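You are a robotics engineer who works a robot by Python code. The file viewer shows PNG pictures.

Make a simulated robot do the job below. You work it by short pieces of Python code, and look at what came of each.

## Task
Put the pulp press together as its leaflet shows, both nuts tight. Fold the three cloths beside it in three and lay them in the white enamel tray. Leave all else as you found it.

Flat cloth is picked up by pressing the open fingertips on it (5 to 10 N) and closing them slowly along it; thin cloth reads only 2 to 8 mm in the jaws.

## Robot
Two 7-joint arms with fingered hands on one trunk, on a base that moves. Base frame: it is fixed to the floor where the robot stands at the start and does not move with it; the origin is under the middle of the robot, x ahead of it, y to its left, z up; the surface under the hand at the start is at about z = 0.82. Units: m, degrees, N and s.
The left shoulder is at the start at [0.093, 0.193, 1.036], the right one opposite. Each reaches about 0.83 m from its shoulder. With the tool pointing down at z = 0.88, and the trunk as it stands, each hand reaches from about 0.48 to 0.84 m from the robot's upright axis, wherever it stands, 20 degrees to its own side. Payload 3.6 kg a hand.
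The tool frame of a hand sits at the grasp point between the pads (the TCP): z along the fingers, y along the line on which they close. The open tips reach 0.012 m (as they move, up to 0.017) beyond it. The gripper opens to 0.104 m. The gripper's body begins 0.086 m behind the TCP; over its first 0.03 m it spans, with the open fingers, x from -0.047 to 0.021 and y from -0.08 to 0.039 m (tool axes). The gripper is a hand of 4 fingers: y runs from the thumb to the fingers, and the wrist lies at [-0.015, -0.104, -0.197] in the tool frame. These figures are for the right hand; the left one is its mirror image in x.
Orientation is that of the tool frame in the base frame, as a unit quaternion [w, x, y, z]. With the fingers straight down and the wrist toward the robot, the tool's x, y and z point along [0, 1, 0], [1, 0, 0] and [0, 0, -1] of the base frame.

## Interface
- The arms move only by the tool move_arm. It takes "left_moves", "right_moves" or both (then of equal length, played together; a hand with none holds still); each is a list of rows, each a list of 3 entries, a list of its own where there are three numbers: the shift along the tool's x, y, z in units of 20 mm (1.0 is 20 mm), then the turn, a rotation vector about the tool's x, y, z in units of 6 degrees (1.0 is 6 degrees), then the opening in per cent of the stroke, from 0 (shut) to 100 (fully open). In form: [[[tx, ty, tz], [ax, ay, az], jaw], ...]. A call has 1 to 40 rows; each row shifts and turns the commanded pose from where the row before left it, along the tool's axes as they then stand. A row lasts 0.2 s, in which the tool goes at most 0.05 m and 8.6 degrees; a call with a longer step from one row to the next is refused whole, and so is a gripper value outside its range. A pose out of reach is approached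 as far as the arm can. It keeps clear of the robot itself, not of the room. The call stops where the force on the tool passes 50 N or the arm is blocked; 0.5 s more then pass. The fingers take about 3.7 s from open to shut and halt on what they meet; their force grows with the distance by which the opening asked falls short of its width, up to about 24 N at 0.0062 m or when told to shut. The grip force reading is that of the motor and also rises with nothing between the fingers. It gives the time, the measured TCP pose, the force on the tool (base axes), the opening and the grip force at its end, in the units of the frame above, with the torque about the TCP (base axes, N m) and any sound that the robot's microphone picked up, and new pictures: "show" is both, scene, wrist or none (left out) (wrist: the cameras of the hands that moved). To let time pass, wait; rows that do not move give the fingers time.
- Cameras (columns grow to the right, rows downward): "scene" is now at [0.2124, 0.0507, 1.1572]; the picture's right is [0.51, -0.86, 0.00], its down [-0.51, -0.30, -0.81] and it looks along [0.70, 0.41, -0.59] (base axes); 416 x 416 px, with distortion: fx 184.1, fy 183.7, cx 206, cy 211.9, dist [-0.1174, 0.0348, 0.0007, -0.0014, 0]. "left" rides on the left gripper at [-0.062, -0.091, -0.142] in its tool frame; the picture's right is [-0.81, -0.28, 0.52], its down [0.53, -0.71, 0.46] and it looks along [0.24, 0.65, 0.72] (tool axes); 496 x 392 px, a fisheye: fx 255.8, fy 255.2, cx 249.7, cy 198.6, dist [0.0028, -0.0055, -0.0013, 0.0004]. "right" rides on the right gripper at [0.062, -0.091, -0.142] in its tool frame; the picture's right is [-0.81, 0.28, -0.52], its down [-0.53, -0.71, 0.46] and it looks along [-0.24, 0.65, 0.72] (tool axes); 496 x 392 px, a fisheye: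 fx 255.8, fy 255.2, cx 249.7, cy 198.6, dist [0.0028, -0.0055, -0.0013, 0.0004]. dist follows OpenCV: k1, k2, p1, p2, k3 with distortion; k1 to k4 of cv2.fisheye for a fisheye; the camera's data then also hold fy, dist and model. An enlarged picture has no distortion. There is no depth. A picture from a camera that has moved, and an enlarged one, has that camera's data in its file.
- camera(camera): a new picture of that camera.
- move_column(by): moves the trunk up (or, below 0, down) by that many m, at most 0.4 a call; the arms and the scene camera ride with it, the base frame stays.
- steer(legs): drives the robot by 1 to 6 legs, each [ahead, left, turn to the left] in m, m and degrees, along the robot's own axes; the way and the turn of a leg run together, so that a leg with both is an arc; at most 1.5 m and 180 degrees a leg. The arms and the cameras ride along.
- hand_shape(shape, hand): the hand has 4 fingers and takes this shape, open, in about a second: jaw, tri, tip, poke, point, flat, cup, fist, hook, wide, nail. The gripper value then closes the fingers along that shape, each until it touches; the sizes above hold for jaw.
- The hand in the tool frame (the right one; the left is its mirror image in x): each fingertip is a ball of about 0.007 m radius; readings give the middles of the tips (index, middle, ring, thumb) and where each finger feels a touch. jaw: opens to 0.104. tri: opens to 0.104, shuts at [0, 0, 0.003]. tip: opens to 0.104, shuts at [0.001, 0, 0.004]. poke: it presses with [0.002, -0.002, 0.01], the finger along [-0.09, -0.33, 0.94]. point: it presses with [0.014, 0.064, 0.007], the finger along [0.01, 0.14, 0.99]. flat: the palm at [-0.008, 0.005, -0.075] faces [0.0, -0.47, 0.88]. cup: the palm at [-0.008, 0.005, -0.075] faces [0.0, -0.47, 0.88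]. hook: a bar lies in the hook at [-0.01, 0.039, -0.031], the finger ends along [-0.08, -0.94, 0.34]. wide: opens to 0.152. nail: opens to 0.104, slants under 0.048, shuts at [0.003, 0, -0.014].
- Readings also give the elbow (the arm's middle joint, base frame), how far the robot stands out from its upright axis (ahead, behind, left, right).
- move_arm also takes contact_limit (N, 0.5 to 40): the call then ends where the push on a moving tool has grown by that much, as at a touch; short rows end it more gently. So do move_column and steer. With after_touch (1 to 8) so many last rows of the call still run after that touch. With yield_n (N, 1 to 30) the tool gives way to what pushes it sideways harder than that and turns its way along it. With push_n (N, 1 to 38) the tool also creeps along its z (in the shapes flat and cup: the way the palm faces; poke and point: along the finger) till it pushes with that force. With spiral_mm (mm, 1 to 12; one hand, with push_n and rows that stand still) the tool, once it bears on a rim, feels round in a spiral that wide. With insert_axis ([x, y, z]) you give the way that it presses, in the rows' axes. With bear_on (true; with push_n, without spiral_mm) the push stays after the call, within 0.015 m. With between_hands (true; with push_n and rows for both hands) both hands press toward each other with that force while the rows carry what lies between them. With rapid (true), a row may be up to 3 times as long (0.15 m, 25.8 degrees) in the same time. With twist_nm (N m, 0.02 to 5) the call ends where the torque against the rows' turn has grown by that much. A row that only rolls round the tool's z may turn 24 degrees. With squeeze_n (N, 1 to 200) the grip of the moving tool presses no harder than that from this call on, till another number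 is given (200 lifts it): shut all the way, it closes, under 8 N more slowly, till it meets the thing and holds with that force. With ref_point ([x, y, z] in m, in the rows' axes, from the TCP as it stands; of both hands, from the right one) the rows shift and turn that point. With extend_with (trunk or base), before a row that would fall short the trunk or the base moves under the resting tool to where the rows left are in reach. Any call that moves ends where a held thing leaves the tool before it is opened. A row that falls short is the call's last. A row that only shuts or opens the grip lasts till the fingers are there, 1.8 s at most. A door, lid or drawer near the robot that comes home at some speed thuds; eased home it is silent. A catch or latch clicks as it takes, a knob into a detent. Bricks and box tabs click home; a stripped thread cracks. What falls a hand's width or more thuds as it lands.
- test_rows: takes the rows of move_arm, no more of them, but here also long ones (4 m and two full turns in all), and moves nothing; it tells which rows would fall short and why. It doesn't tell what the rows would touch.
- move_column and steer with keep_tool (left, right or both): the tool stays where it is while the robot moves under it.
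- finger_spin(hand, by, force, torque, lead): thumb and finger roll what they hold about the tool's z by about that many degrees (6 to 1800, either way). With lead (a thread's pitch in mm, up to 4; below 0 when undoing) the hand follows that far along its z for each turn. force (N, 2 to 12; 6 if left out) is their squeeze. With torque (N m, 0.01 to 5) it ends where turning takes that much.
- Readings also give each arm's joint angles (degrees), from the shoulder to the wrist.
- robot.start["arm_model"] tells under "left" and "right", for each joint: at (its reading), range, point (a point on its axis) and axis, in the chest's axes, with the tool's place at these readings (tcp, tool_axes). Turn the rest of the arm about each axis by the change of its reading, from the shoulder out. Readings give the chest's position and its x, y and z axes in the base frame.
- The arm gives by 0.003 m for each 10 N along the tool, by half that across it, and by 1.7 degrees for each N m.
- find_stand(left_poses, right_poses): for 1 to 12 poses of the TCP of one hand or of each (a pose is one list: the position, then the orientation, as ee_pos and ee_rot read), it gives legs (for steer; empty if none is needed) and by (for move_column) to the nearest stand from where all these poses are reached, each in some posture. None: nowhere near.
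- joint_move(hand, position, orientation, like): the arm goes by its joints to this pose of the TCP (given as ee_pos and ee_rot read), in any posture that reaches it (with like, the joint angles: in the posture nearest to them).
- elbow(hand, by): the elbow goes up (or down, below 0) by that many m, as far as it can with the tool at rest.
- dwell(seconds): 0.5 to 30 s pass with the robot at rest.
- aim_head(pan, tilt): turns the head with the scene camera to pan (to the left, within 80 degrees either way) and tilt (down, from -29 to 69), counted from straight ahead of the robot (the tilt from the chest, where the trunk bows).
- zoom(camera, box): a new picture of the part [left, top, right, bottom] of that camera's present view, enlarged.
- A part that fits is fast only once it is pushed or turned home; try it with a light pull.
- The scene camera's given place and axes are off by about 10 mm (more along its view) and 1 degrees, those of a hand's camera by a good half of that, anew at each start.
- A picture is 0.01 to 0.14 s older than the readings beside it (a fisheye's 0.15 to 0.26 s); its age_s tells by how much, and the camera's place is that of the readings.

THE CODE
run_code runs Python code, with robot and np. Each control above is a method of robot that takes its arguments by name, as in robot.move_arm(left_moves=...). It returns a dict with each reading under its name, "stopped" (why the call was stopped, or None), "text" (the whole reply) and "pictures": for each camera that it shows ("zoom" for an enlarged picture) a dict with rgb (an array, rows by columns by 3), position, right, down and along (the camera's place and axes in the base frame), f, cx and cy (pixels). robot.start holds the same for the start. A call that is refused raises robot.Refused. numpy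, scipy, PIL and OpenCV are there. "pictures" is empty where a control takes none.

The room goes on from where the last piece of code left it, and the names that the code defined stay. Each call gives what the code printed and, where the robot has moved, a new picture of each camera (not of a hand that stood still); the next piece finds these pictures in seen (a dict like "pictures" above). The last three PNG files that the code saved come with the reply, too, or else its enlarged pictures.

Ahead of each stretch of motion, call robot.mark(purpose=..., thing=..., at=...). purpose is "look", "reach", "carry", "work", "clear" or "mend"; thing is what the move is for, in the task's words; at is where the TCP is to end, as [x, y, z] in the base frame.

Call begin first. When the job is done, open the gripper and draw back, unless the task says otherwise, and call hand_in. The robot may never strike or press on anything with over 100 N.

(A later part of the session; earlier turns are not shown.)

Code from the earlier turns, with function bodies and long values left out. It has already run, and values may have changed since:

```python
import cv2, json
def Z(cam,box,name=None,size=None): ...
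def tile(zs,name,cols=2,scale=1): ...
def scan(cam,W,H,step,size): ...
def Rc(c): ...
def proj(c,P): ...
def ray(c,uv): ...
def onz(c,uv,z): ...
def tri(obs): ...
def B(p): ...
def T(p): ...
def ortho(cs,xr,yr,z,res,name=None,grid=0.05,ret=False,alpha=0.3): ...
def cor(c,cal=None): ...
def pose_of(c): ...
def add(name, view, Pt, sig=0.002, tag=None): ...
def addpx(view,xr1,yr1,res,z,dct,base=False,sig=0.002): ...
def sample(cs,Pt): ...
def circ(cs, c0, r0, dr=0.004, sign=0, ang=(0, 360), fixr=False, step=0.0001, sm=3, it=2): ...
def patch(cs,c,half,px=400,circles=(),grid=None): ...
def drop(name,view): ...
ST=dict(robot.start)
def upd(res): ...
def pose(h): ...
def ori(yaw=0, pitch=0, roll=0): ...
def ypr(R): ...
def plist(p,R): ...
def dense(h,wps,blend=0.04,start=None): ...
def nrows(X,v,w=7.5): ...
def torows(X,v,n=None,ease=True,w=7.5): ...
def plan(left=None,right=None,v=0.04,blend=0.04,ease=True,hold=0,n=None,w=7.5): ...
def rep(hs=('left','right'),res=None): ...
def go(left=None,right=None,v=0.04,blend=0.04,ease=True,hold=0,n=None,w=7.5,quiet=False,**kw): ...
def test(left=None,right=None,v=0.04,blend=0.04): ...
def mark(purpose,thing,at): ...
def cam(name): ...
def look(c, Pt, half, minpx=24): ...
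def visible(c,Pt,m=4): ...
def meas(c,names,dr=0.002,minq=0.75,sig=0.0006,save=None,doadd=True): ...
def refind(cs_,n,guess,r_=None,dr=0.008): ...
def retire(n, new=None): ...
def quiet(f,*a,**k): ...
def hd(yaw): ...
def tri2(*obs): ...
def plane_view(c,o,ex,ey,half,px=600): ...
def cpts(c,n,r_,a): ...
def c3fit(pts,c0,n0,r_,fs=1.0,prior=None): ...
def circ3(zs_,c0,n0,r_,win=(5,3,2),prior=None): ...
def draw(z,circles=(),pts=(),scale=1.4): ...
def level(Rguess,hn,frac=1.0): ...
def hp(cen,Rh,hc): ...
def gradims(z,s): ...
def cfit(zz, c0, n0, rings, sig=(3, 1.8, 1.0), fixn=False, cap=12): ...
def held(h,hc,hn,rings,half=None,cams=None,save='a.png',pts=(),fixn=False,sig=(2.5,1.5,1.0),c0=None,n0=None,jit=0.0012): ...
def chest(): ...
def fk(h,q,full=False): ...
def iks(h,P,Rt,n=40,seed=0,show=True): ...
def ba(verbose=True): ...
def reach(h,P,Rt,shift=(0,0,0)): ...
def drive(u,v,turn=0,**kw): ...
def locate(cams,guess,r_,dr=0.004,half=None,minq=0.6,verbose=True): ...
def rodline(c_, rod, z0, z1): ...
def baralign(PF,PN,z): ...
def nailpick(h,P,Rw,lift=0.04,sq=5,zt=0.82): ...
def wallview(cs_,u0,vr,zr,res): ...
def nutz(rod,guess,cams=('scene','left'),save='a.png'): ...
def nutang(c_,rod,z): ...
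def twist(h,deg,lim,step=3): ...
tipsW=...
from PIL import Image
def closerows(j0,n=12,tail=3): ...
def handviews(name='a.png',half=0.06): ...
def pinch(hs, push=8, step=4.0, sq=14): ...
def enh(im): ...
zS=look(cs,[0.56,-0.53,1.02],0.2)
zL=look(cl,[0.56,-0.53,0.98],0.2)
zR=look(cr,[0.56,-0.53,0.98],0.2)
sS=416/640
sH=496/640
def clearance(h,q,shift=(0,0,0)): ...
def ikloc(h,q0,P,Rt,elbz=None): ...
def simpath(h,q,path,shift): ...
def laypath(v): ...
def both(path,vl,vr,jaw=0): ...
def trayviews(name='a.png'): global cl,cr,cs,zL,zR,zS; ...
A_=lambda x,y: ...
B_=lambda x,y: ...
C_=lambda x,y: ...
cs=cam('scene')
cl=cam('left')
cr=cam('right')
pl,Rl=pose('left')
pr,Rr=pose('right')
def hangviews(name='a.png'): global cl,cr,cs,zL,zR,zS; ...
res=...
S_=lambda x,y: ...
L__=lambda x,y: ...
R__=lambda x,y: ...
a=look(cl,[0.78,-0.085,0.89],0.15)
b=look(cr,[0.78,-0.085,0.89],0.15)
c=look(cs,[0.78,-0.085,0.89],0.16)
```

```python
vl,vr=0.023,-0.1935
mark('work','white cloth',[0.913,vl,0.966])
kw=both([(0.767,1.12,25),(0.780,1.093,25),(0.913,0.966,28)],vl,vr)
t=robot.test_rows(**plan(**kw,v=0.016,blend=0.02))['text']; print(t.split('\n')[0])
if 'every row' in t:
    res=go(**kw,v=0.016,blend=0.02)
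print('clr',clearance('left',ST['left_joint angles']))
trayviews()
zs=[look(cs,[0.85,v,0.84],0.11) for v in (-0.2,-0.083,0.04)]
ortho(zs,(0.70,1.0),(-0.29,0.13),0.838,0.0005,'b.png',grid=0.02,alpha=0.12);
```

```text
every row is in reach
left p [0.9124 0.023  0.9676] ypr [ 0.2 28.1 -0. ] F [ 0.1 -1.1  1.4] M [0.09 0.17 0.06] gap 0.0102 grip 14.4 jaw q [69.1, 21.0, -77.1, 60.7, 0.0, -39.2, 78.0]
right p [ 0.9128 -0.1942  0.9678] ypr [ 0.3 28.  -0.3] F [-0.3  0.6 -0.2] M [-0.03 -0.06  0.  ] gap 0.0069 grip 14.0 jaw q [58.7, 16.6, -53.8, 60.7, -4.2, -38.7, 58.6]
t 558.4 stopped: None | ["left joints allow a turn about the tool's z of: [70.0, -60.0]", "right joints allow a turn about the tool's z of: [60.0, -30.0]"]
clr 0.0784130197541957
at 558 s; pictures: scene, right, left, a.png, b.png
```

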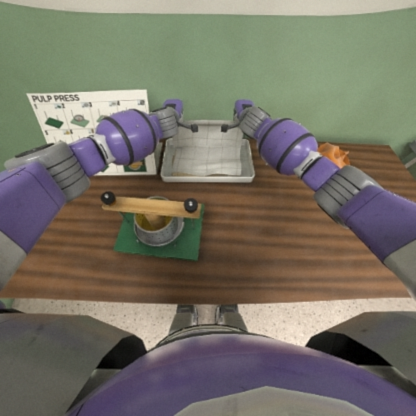

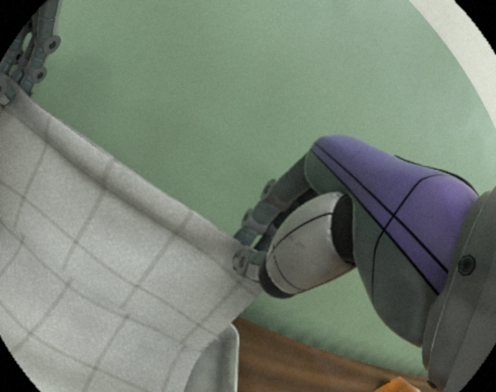

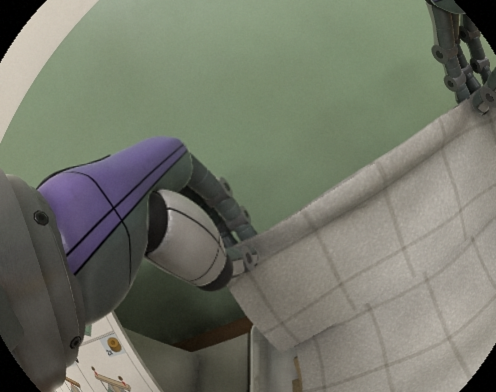

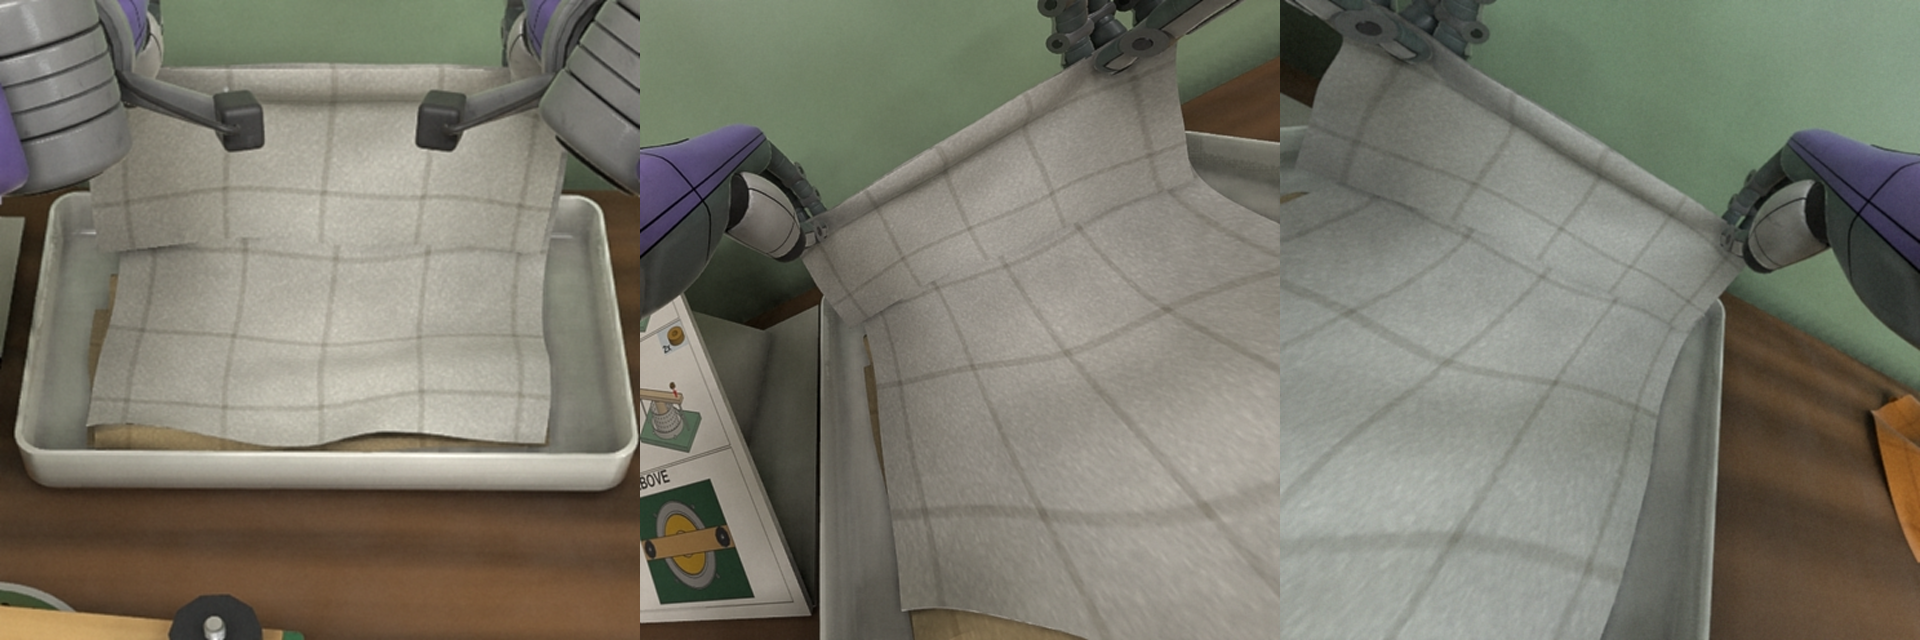

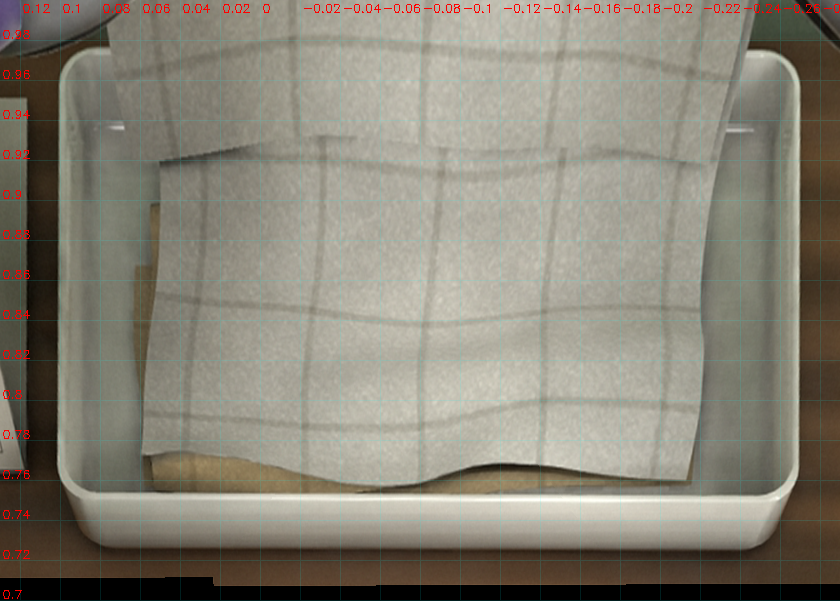

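```python
mark('work','white cloth',[0.787,vl,0.867])
kw=both([(0.893,0.958,25),(0.835,0.915,13),(0.788,0.867,3)],vl,vr)
t=robot.test_rows(**plan(**kw,v=0.014,blend=0.02))['text']; print(t.split('\n')[0])
simpath('left',ST['left_joint angles'],[(w[0],w[1]) for w in kw['left']],np.zeros(3))
if 'every row' in t:
    res=go(**kw,v=0.014,blend=0.02)
print('clr',clearance('left',ST['left_joint angles']))
trayviews()
zs=[look(cs,[0.85,v,0.84],0.11) for v in (-0.2,-0.083,0.04)]
ortho(zs,(0.70,1.0),(-0.29,0.13),0.842,0.0005,'b.png',grid=0.02,alpha=0.12);
```

```text
every row is in reach
[0.893 0.023 0.958] q [ 69  23 -78  66   4 -42  76] elb [0.489 0.205 1.163] clr 0.072 err 0.0
[0.835 0.023 0.915] q [ 67  27 -81  73  17 -49  70] elb [0.48  0.223 1.16 ] clr 0.057 err 0.0
[0.788 0.023 0.867] q [ 65  27 -82  74  25 -52  66] elb [0.472 0.225 1.149] clr 0.038 err 0.0
left p [0.7877 0.0235 0.8666] ypr [-0.   2.9  0. ] F [ 0.3 -0.6  0. ] M [0.08 0.03 0.03] gap 0.0102 grip 14.4 jaw q [64.6, 27.3, -81.8, 73.8, 25.5, -51.7, 65.7]
right p [ 0.7883 -0.1926  0.8665] ypr [-0.4  3.3  0.1] F [0.  0.3 0.1] M [-0.03  0.    0.  ] gap 0.0069 grip 14.0 jaw q [50.9, 22.6, -57.5, 73.9, 16.3, -56.9, 50.6]
t 561.5 stopped: None | ["left joints allow a turn about the tool's z of: [30.0, -80.0]", "right joints allow a turn about the tool's z of: [80.0, -80.0]"]
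clr 0.03785181856440763
at 562 s; pictures: scene, right, left, a.png, b.png
```

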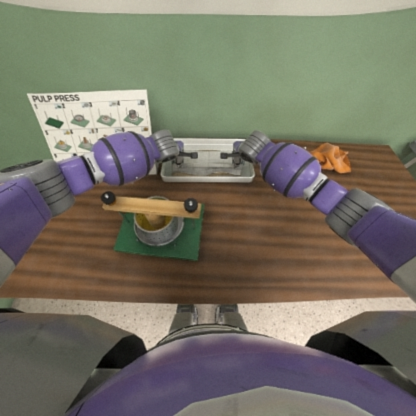

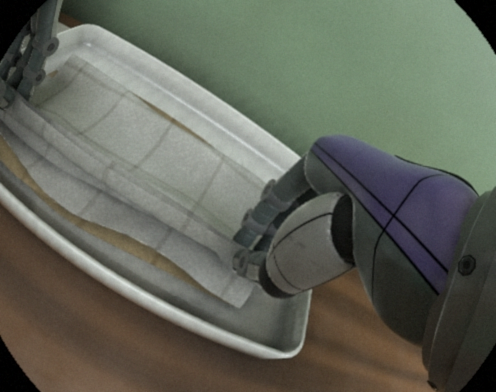

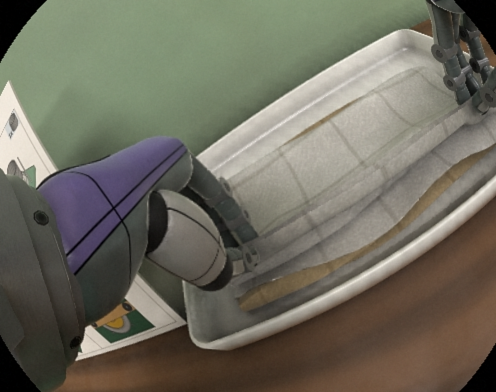

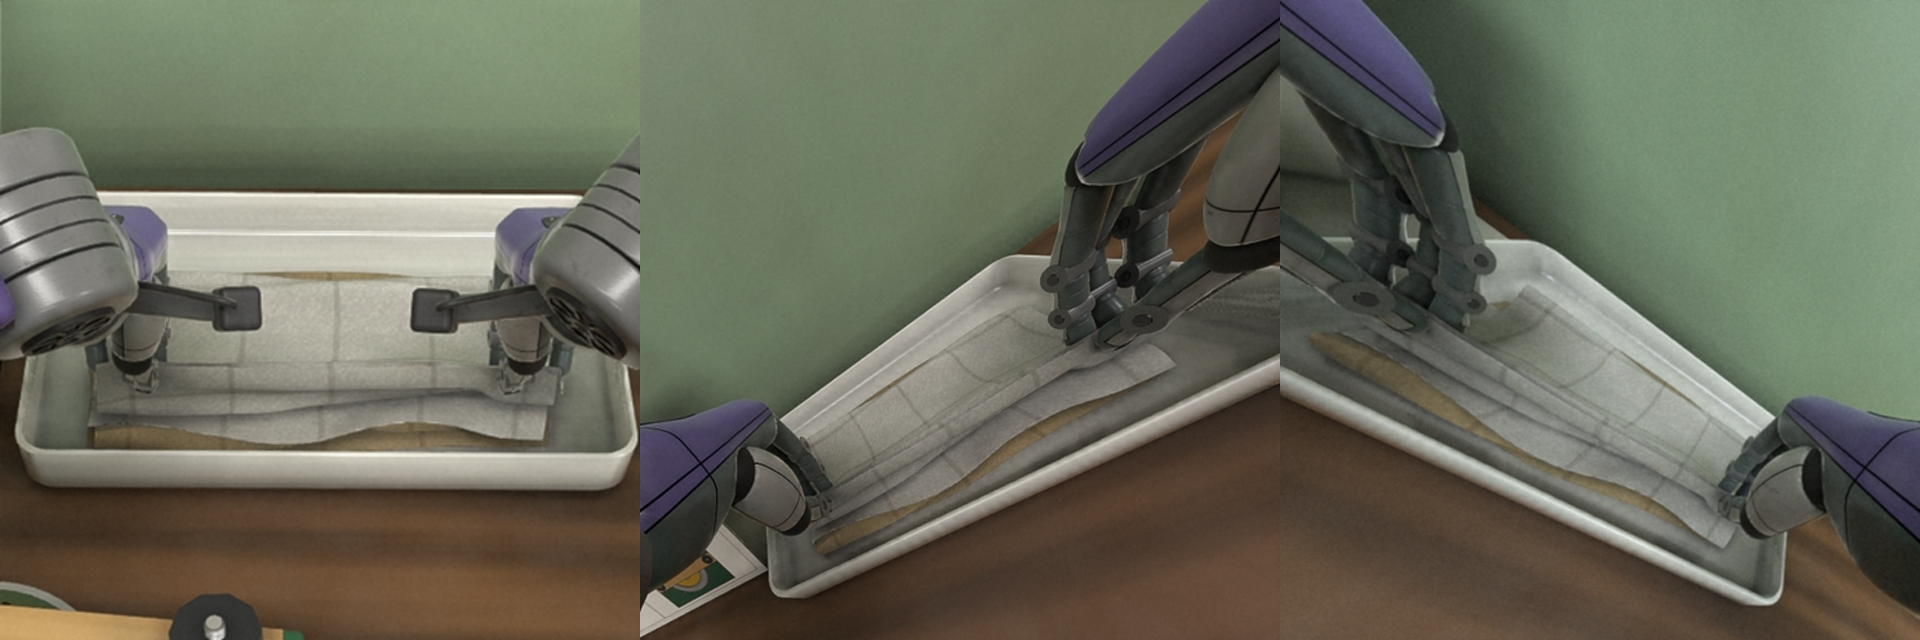

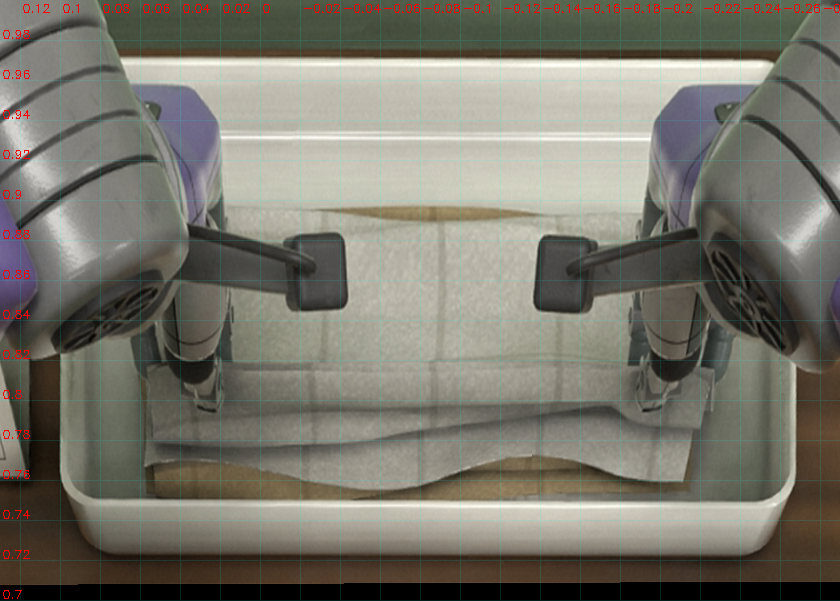

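```python
mark('clear','white cloth',[0.78,vl,0.96])
kw=both([(0.782,0.865,0,32)],vl,vr)
res=go(**kw,n=7,ease=False,contact_limit=6)
kw=both([(0.779,0.89,0,38),(0.77,0.96,0,56)],vl,vr)
res=go(**kw,v=0.025)
def traytop(z,name='a.png'):
    global cs,cl,cr
    cs=cam('scene');cl=cam('left');cr=cam('right')
    zs=[look(cs,[0.85,v,0.84],0.11) for v in (-0.2,-0.083,0.04)]
    zl=[look(cl,[0.85,v,0.83],0.09) for v in (-0.2,-0.083,0.04)]; zr=[look(cr,[0.85,v,0.83],0.09) for v in (-0.2,-0.083,0.04)]
    Image.fromarray(np.vstack([enh(ortho(x,(0.72,0.98),(-0.29,0.13),z,0.0005,None,grid=0.02,alpha=0.08)) for x in (zs,zl,zr)])).save(name)
traytop(0.842)
```

```text
left p [0.7825 0.0228 0.8649] ypr [ 0.  -0.2  0. ] F [ 0.3 -0.1 -0.5] M [0.04 0.   0.02] gap 0.0327 grip 0.1 jaw q [66.2, 27.1, -83.2, 73.2, 30.2, -52.7, 64.0]
right p [ 0.7821 -0.1931  0.8643] ypr [ 0.  -0.3  0.1] F [0.  0.  0.1] M [-0.03 -0.01  0.  ] gap 0.0309 grip 0.1 jaw q [51.9, 22.4, -57.3, 73.1, 20.6, -59.1, 47.7]
t 563.6 stopped: None | ["left joints allow a turn about the tool's z of: [30.0, -70.0]", "right joints allow a turn about the tool's z of: [70.0, -80.0]"]
left p [0.7695 0.023  0.9603] ypr [ 0. -0.  0.] F [ 0.4 -0.6 -0.4] M [0.11 0.02 0.06] gap 0.057 grip 0.0 jaw q [73.3, 33.8, -80.5, 89.8, 36.2, -65.6, 63.7]
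right p [ 0.7699 -0.1943  0.9602] ypr [-0.1  0.3  0.1] F [ 0.6 -0.  -0.1] M [-0.01  0.07  0.  ] gap 0.0564 grip 0.0 jaw q [56.4, 28.2, -55.0, 90.1, 25.5, -73.9, 48.9]
t 565.3 stopped: None | ["left joints allow a turn about the tool's z of: [100.0, -100.0]", "right joints allow a turn about the tool's z of: [100.0, -100.0]"]
at 565 s; pictures: scene, right, left, a.png
```

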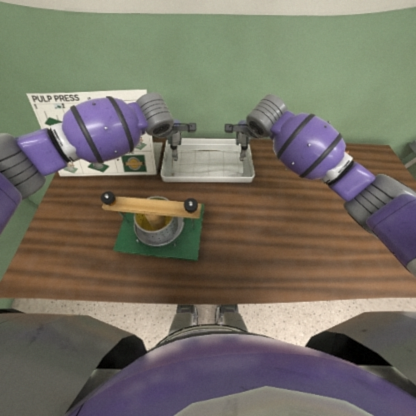

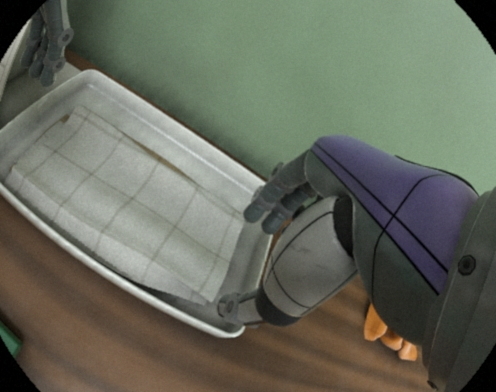

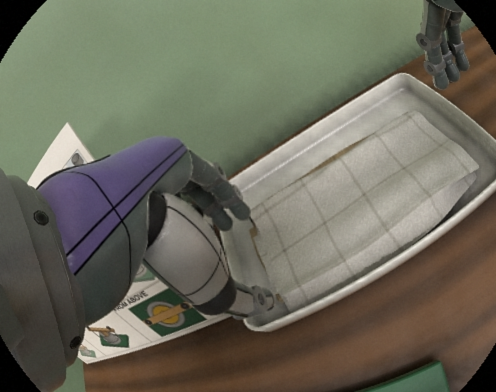

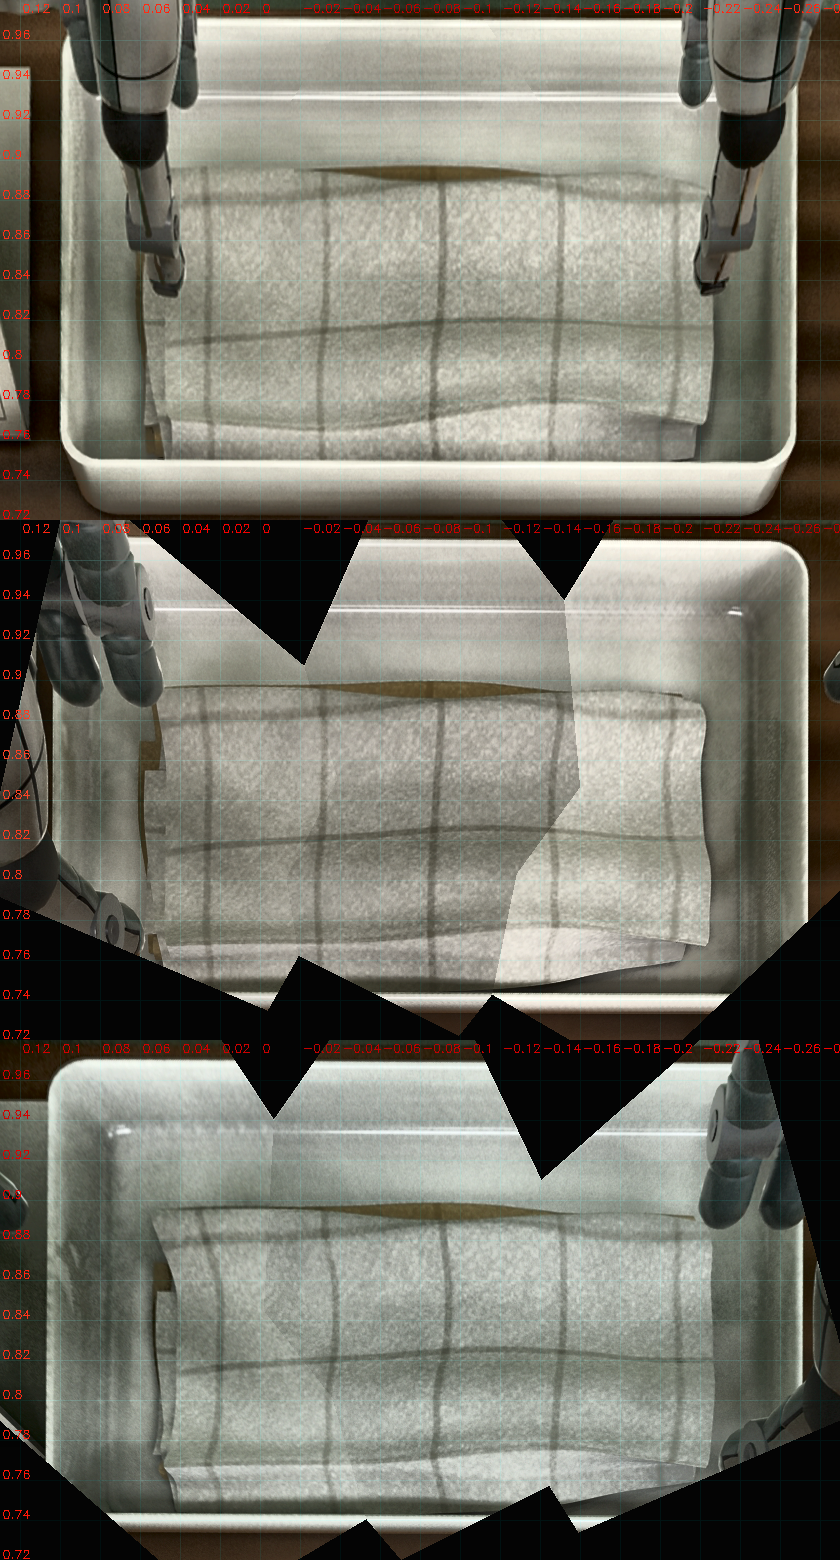

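```python
mark('reach','orange cloth',[0.74,-0.52,0.96])
res=drive(0.19,-0.63)
cs=cam('scene');cl=cam('left');cr=cam('right')
O=[0.87,-0.63,0.84]
oS=look(cs,O,0.135); oL=look(cl,O,0.13); oR=look(cr,O,0.13)
tile([enh(cv2.resize(x['rgb'],(960,960),interpolation=cv2.INTER_CUBIC)) for x in (oL,oR)],'a.png',2,1)
Image.fromarray(enh(cv2.resize(oS['rgb'],(1100,1100),interpolation=cv2.INTER_CUBIC))).save('b.png')
```

```text
robot at [ 0.189 -0.627] -0.3
left p [ 0.7383 -0.5251  0.9604] ypr [-0.5 -0.   0. ] F [ 0.7 -0.3 -0.3] M [0.08 0.06 0.04] gap 0.0576 grip 0.1 jaw q [73.3, 33.7, -80.5, 89.7, 36.3, -65.6, 63.7]
right p [ 0.7367 -0.7423  0.9603] ypr [-0.5  0.3  0.1] F [ 0.3  0.3 -0.1] M [-0.05  0.03 -0.01] gap 0.0564 grip 0.1 jaw q [56.4, 28.2, -55.0, 90.1, 25.5, -73.9, 48.9]
t 570.6 stopped: None | []
at 571 s; pictures: scene, right, left, a.png, b.png
```

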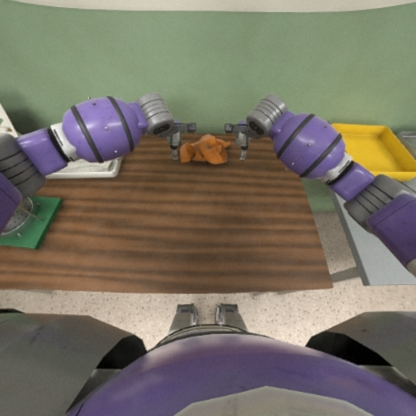

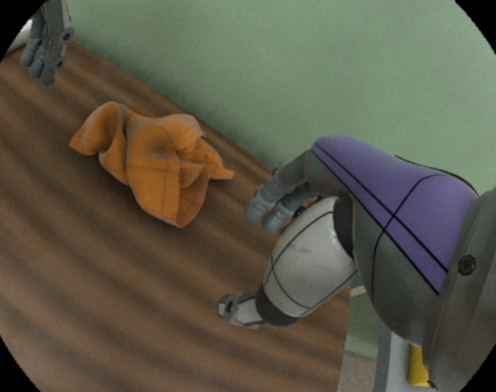

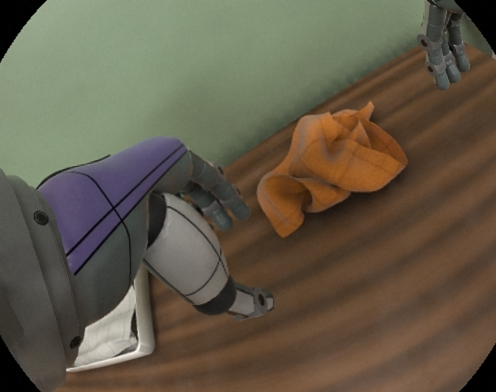

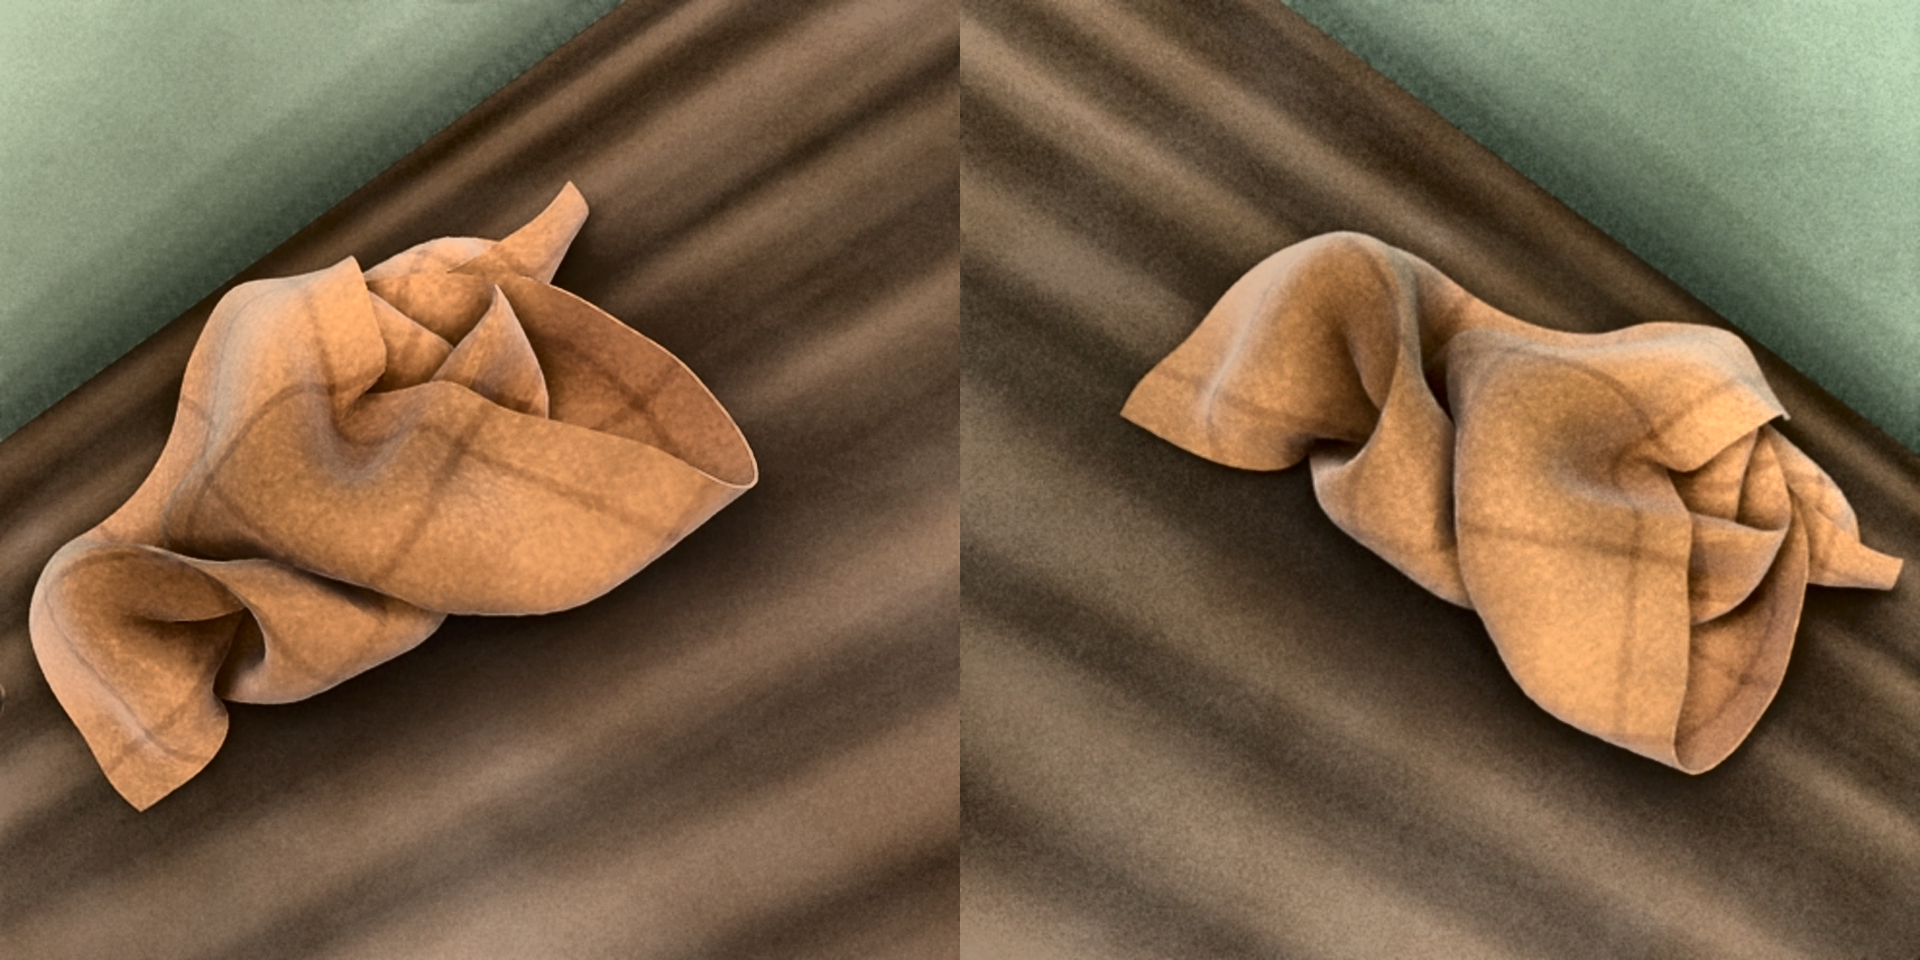

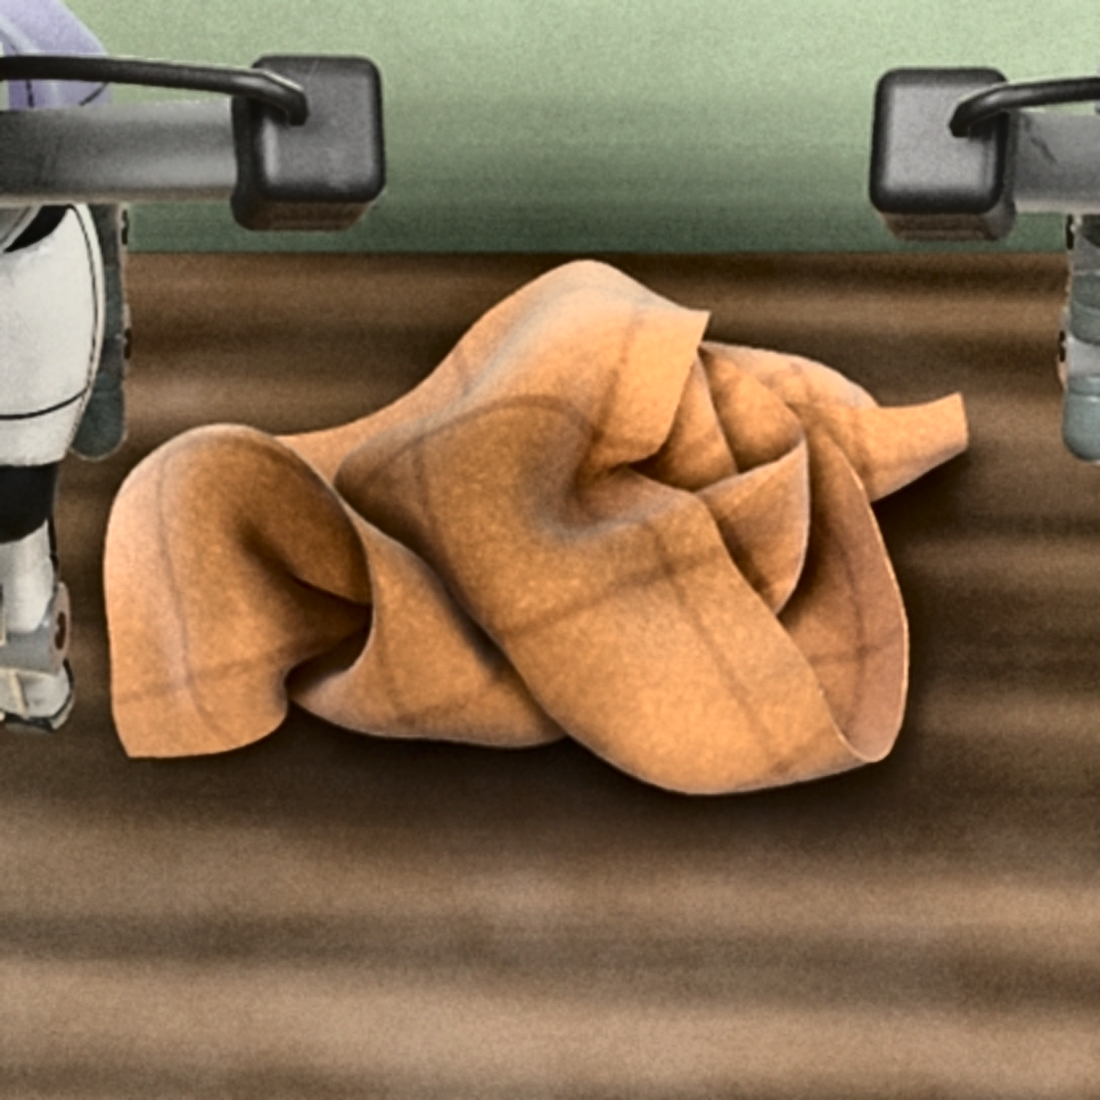

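```python
oS_=lambda x,y:(oS,(x*416/1100,y*416/1100)); oL_=lambda x,y:(oL,(x*496/960,y*496/960)); oR_=lambda x,y:(oR,((x-960)*496/960,y*496/960))
cA=tri2(oS_(128,757),oL_(141,810),oR_(1121,414)); cB=tri2(oS_(711,311),oL_(353,257),oR_(1788,418)); cC=tri2(oS_(961,393),oL_(570,181),oR_(1903,560)); cD=tri2(oS_(805,440),oL_(497,285),oR_(1790,525))
for n_,c_ in zip('ABCD',(cA,cB,cC,cD)): print(n_,np.round(c_[0],4),c_[1])
ZZ={}
ims=[]
for n_,P in (('A',cA[0]+[0.025,-0.015,0.015]),('B',cB[0]+[-0.015,0.015,0]),('C',cC[0]+[-0.005,0.03,0])):
    for k,c_ in (('S',cs),('L',cl),('R',cr)):
        z=look(c_,P,0.055,minpx=16); ZZ[n_+k]=z; ims.append(enh(cv2.resize(z['rgb'],(640,640),interpolation=cv2.INTER_CUBIC)))
tile(ims,'a.png',3,1)
```

```text
A [ 0.8145 -0.5222  0.8196] [0.0002, 0.0004, 0.0002]
B [ 0.9255 -0.6693  0.8601] [0.0012, 0.001, 0.0006]
C [ 0.9118 -0.7328  0.8468] [0.0005, 0.0006, 0.0002]
D [ 0.8797 -0.6903  0.8608] [0.0002, 0.001, 0.0011]
at 571 s; pictures: a.png
```

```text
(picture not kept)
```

```python
def t3(n_,S=None,L=None,R=None):
    row='ABC'.index(n_); obs=[]
    for i,(k,p) in enumerate((('S',S),('L',L),('R',R))):
        if p is not None:
            z=ZZ[n_+k]; s=z['rgb'].shape[0]/640; obs.append((z,((p[0]-640*i)*s,(p[1]-640*row)*s)))
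    P,e=tri2(*obs); print(np.round(P,4),e); return P
x=t3('A',(337,385),(955,378),(1625,390)); e1=t3('A',(258,402),(888,445),(1553,357)); e2=t3('A',(385,457),(1092,420),(1642,466)); c0=t3('A',(276,465),(957,520),(1519,406))
print('A: to left edge',np.linalg.norm(x-e1),'to front edge',np.linalg.norm(x-e2),'corner-e1',np.linalg.norm(c0-e1),'corner-e2',np.linalg.norm(c0-e2))
print('B'); c0=t3('B',(383,923),(953,884),(1762,970)); x=t3('B',(300,935),(866,937),(1635,890)); x2=t3('B',(262,1062),(925,1112),(1478,1000)); k=t3('B',(325,1085),(1012,1085),(1555,1080))
print(np.linalg.norm(x-c0),np.linalg.norm(x-x2),np.linalg.norm(k-c0))
x3=t3('B',(335,1195),(1140,1200)); e3=t3('B',(392,1165),(1187,1135));print('front edge offset',np.linalg.norm(x3-e3))
print('C'); c0=t3('C',(449,1596),(1039,1517),(1802,1684)); c1=t3('C',(457,1655),(1068,1565),(1772,1755)); x=t3('C',(337,1640),(945,1640),(1635,1637));print(np.linalg.norm(c0-c1),np.linalg.norm(c0-x))
```

```text
[ 0.8306 -0.5348  0.8265] [0.0014, 0.0024, 0.0019]
[ 0.8297 -0.518   0.8225] [0.0006, 0.0008, 0.001]
[ 0.8195 -0.5468  0.816 ] [0.0009, 0.0005, 0.0006]
[ 0.8139 -0.5225  0.8202] [0.0004, 0.0008, 0.0004]
A: to left edge 0.01726209988511812 to front edge 0.01942349734953408 corner-e1 0.016636452574402293 corner-e2 0.025303747344093627
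B
[ 0.9269 -0.6694  0.8591] [0.0012, 0.0006, 0.0008]
[ 0.9085 -0.6481  0.8738] [0.0019, 0.0017, 0.0005]
[ 0.8785 -0.6391  0.8629] [0.0008, 0.0003, 0.0008]
[ 0.8809 -0.654   0.8545] [0.0005, 0.0005, 0.001]
0.031712778203958625 0.03311954062849235 0.04876994200917435
[ 0.8409 -0.6549  0.859 ] [0.0001, 0.0001]
[ 0.8456 -0.6666  0.8618] [0.0013, 0.0013]
front edge offset 0.01288731029015146
C
[ 0.9111 -0.7323  0.8474] [0.0004, 0.0005, 0.0001]
[ 0.9099 -0.7361  0.8317] [0.0002, 0.0001, 0.0002]
[ 0.9054 -0.7068  0.8399] [0.0003, 0.0012, 0.001]
0.016124118450722053 0.027193035175626937
at 571 s; pictures: none, as the robot has not moved
```

```python
def views(c,pts,half): return [look(c,P,half,minpx=16) for P in pts]
pts=[[u,v,0.845] for u in(0.835,0.905) for v in(-0.545,-0.625,-0.705)]
VL=views(cl,pts,0.06);VR=views(cr,pts,0.06);VS=views(cs,pts,0.06)
def hmap(Vs,ur,vr,zs,res=0.0006,sig=5):
    sc=[];ims=[]
    for z in zs:
        I=[ortho(V,ur,vr,z,res,None,grid=0,ret=True) for V in Vs]; ims.append(I[-1])
        G=[]
        for im in I:
            g=np.log(im.astype(np.float32).mean(2)+8); g=cv2.GaussianBlur(g,(0,0),0.9)-cv2.GaussianBlur(g,(0,0),4); g=np.clip(g,-0.05,0.05); G.append(g)
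        bl=lambda x:cv2.GaussianBlur(x,(0,0),sig); V2=[bl(g*g)+1e-6 for g in G]
        s=[bl(G[i]*G[j])/np.sqrt(V2[i]*V2[j]) for i in range(len(G)) for j in range(i)]
        sc.append(np.mean(s,0))
    sc=np.array(sc); k=sc.argmax(0); ims=np.array(ims)
    col=np.take_along_axis(ims,k[None,...,None],0)[0]
    return np.array(zs)[k],sc.max(0),col
UR,VR_=(0.78,0.97),(-0.76,-0.49)
Z,Sc,col=hmap([VL,VR,VS],UR,VR_,np.arange(0.816,0.89,0.0015))
def showh(Z,Sc,col,ur,vr,res,z0,z1,name,thr=0.3,k=2):
    cm=cv2.applyColorMap(np.clip((Z-z0)/(z1-z0)*255,0,255).astype(np.uint8),cv2.COLORMAP_JET)[...,::-1].copy(); cm[Sc<thr]//=4
    out=[]
    for im in (cm,col):
        im=cv2.resize(im,None,fx=k,fy=k,interpolation=cv2.INTER_LINEAR)
        for u in np.arange(np.ceil(ur[0]/0.02)*0.02,ur[1],0.02):
            y=int((ur[1]-u)/res*k); cv2.line(im,(0,y),(im.shape[1],y),(160,160,160),1); cv2.putText(im,'%.2f'%u,(2,y-2),0,0.45,(255,255,255),1)
        for v in np.arange(np.ceil(vr[0]/0.02)*0.02,vr[1],0.02):
            x=int((vr[1]-v)/res*k); cv2.line(im,(x,0),(x,im.shape[0]),(160,160,160),1); cv2.putText(im,'%.2f'%v,(x+2,12),0,0.4,(255,255,255),1)
        out.append(im)
    bar=cv2.applyColorMap(np.tile(np.linspace(0,255,out[0].shape[1]).astype(np.uint8),(24,1)),cv2.COLORMAP_JET)[...,::-1].copy()
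    for z in np.arange(np.ceil(z0*100)/100,z1,0.01): cv2.putText(bar,'|%.2f'%z,(int((z-z0)/(z1-z0)*bar.shape[1]),17),0,0.5,(0,0,0),1)
    Image.fromarray(np.vstack([out[0],bar,out[1]])).save(name)
showh(Z,Sc,col,UR,VR_,0.0006,0.815,0.89,'a.png')
```

```text
at 571 s; pictures: a.png
```

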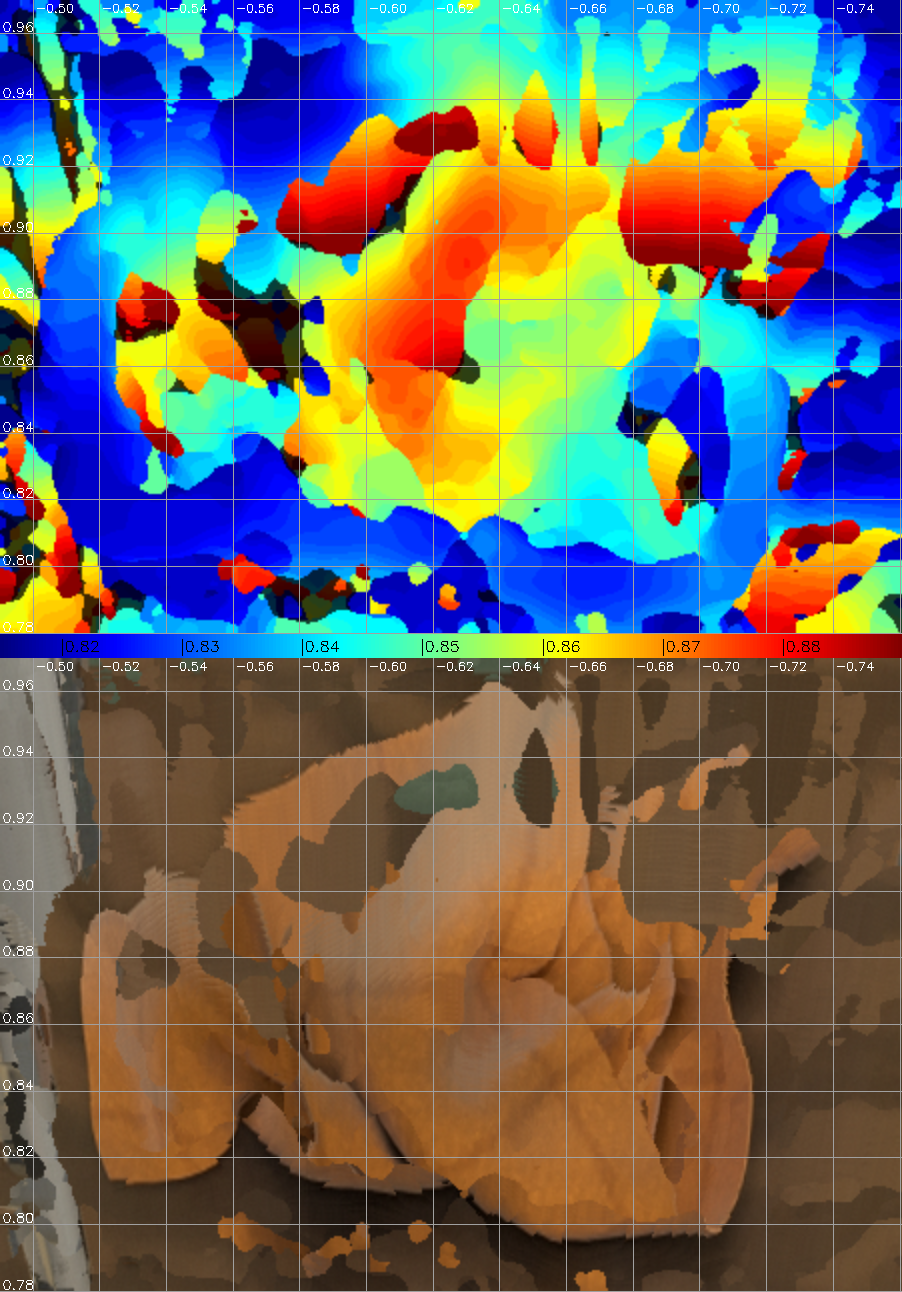

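```python
gA=np.array([0.843,-0.533,0.835]); RA=ori(-70,0,15)
gC=np.array([0.908,-0.724,0.838]); RC=ori(5,15,0)
up=np.array([0,0,0.16])
kw=dict(left=[(gA+up+[-0.01,0,0],RA,40)],right=[(gC+up+[-0.015,0,0],RC,28)])
t=robot.test_rows(**plan(**kw,v=0.03))['text']; print(t.split('\n')[0])
print(reach('left',gA+up,RA),reach('right',gC+up+[-0.015,0,0],RC),reach('left',gA,RA,(0.05,0,-0.1)),reach('right',gC,RC,(0.05,0,-0.1)))
```

```text
every row is in reach
0.587 0.572 0.555 0.557
at 571 s; pictures: scene
```

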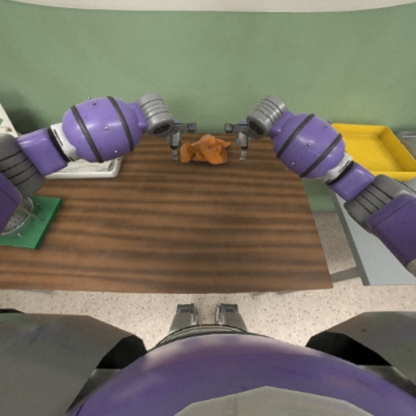

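```python
mark('reach','orange cloth',gC+[0,0,0.06])
res=go(**kw,v=0.03)
res=upd(robot.move_column(by=-0.10)); rep(res=res)
cs=cam('scene');cl=cam('left');cr=cam('right')
aL=look(cl,gA,0.06); aR=look(cr,gA,0.06); cR=look(cr,gC,0.05); cL=look(cl,gC,0.05); aS=look(cs,gA,0.06,16); cS=look(cs,gC,0.06,16)
tile([enh(cv2.resize(x['rgb'],(640,640),interpolation=cv2.INTER_CUBIC)) for x in (aS,aL,aR,cS,cL,cR)],'a.png',3,1)
print(np.round(tipsW('left'),4)); print(np.round(tipsW('right'),4))
```

```text
left p [ 0.8328 -0.5332  0.9942] ypr [-69.8  -0.1  14.8] F [ 0.2 -0.5  0.7] M [0.14 0.06 0.02] gap 0.0417 grip 0.1 jaw q [81.6, 19.7, -75.7, 43.8, 95.4, -50.5, -60.6]
right p [ 0.8926 -0.7241  0.9984] ypr [ 5.  14.9 -0.1] F [ 0.3 -0.1  0.1] M [-0.01  0.03  0.01] gap 0.0294 grip 0.0 jaw q [70.1, 11.3, -53.8, 48.2, 24.8, -44.2, 32.4]
t 573.5 stopped: None | ["left joints allow a turn about the tool's z of: [10.0, -20.0]", "right joints allow a turn about the tool's z of: [50.0, -20.0]"]
left p [ 0.8336 -0.5334  0.8966] ypr [-69.9   0.2  15.2] F [ 0.1 -0.5  0.9] M [0.15 0.05 0.02] gap 0.0417 grip 0.0 jaw q [80.0, 24.5, -44.2, 71.3, 64.4, -65.9, -47.4]
right p [ 0.8933 -0.7247  0.8998] ypr [ 5.  15.1  0.1] F [ 0.1  0.2 -0.4] M [-0.04 -0.05 -0.02] gap 0.0297 grip 0.0 jaw q [69.5, 8.8, -28.0, 73.2, 8.9, -60.2, 21.5]
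t 575.3 stopped: None | []
[[ 0.8385 -0.5601  0.891 ]
 [ 0.8536 -0.5561  0.8959]
 [ 0.8688 -0.5515  0.9038]
 [ 0.8249 -0.506   0.8929]]
[[ 0.9149 -0.7169  0.901 ]
 [ 0.9163 -0.734   0.9017]
 [ 0.9167 -0.7509  0.9061]
 [ 0.8726 -0.727   0.8915]]
at 575 s; pictures: scene, right, left, a.png
```

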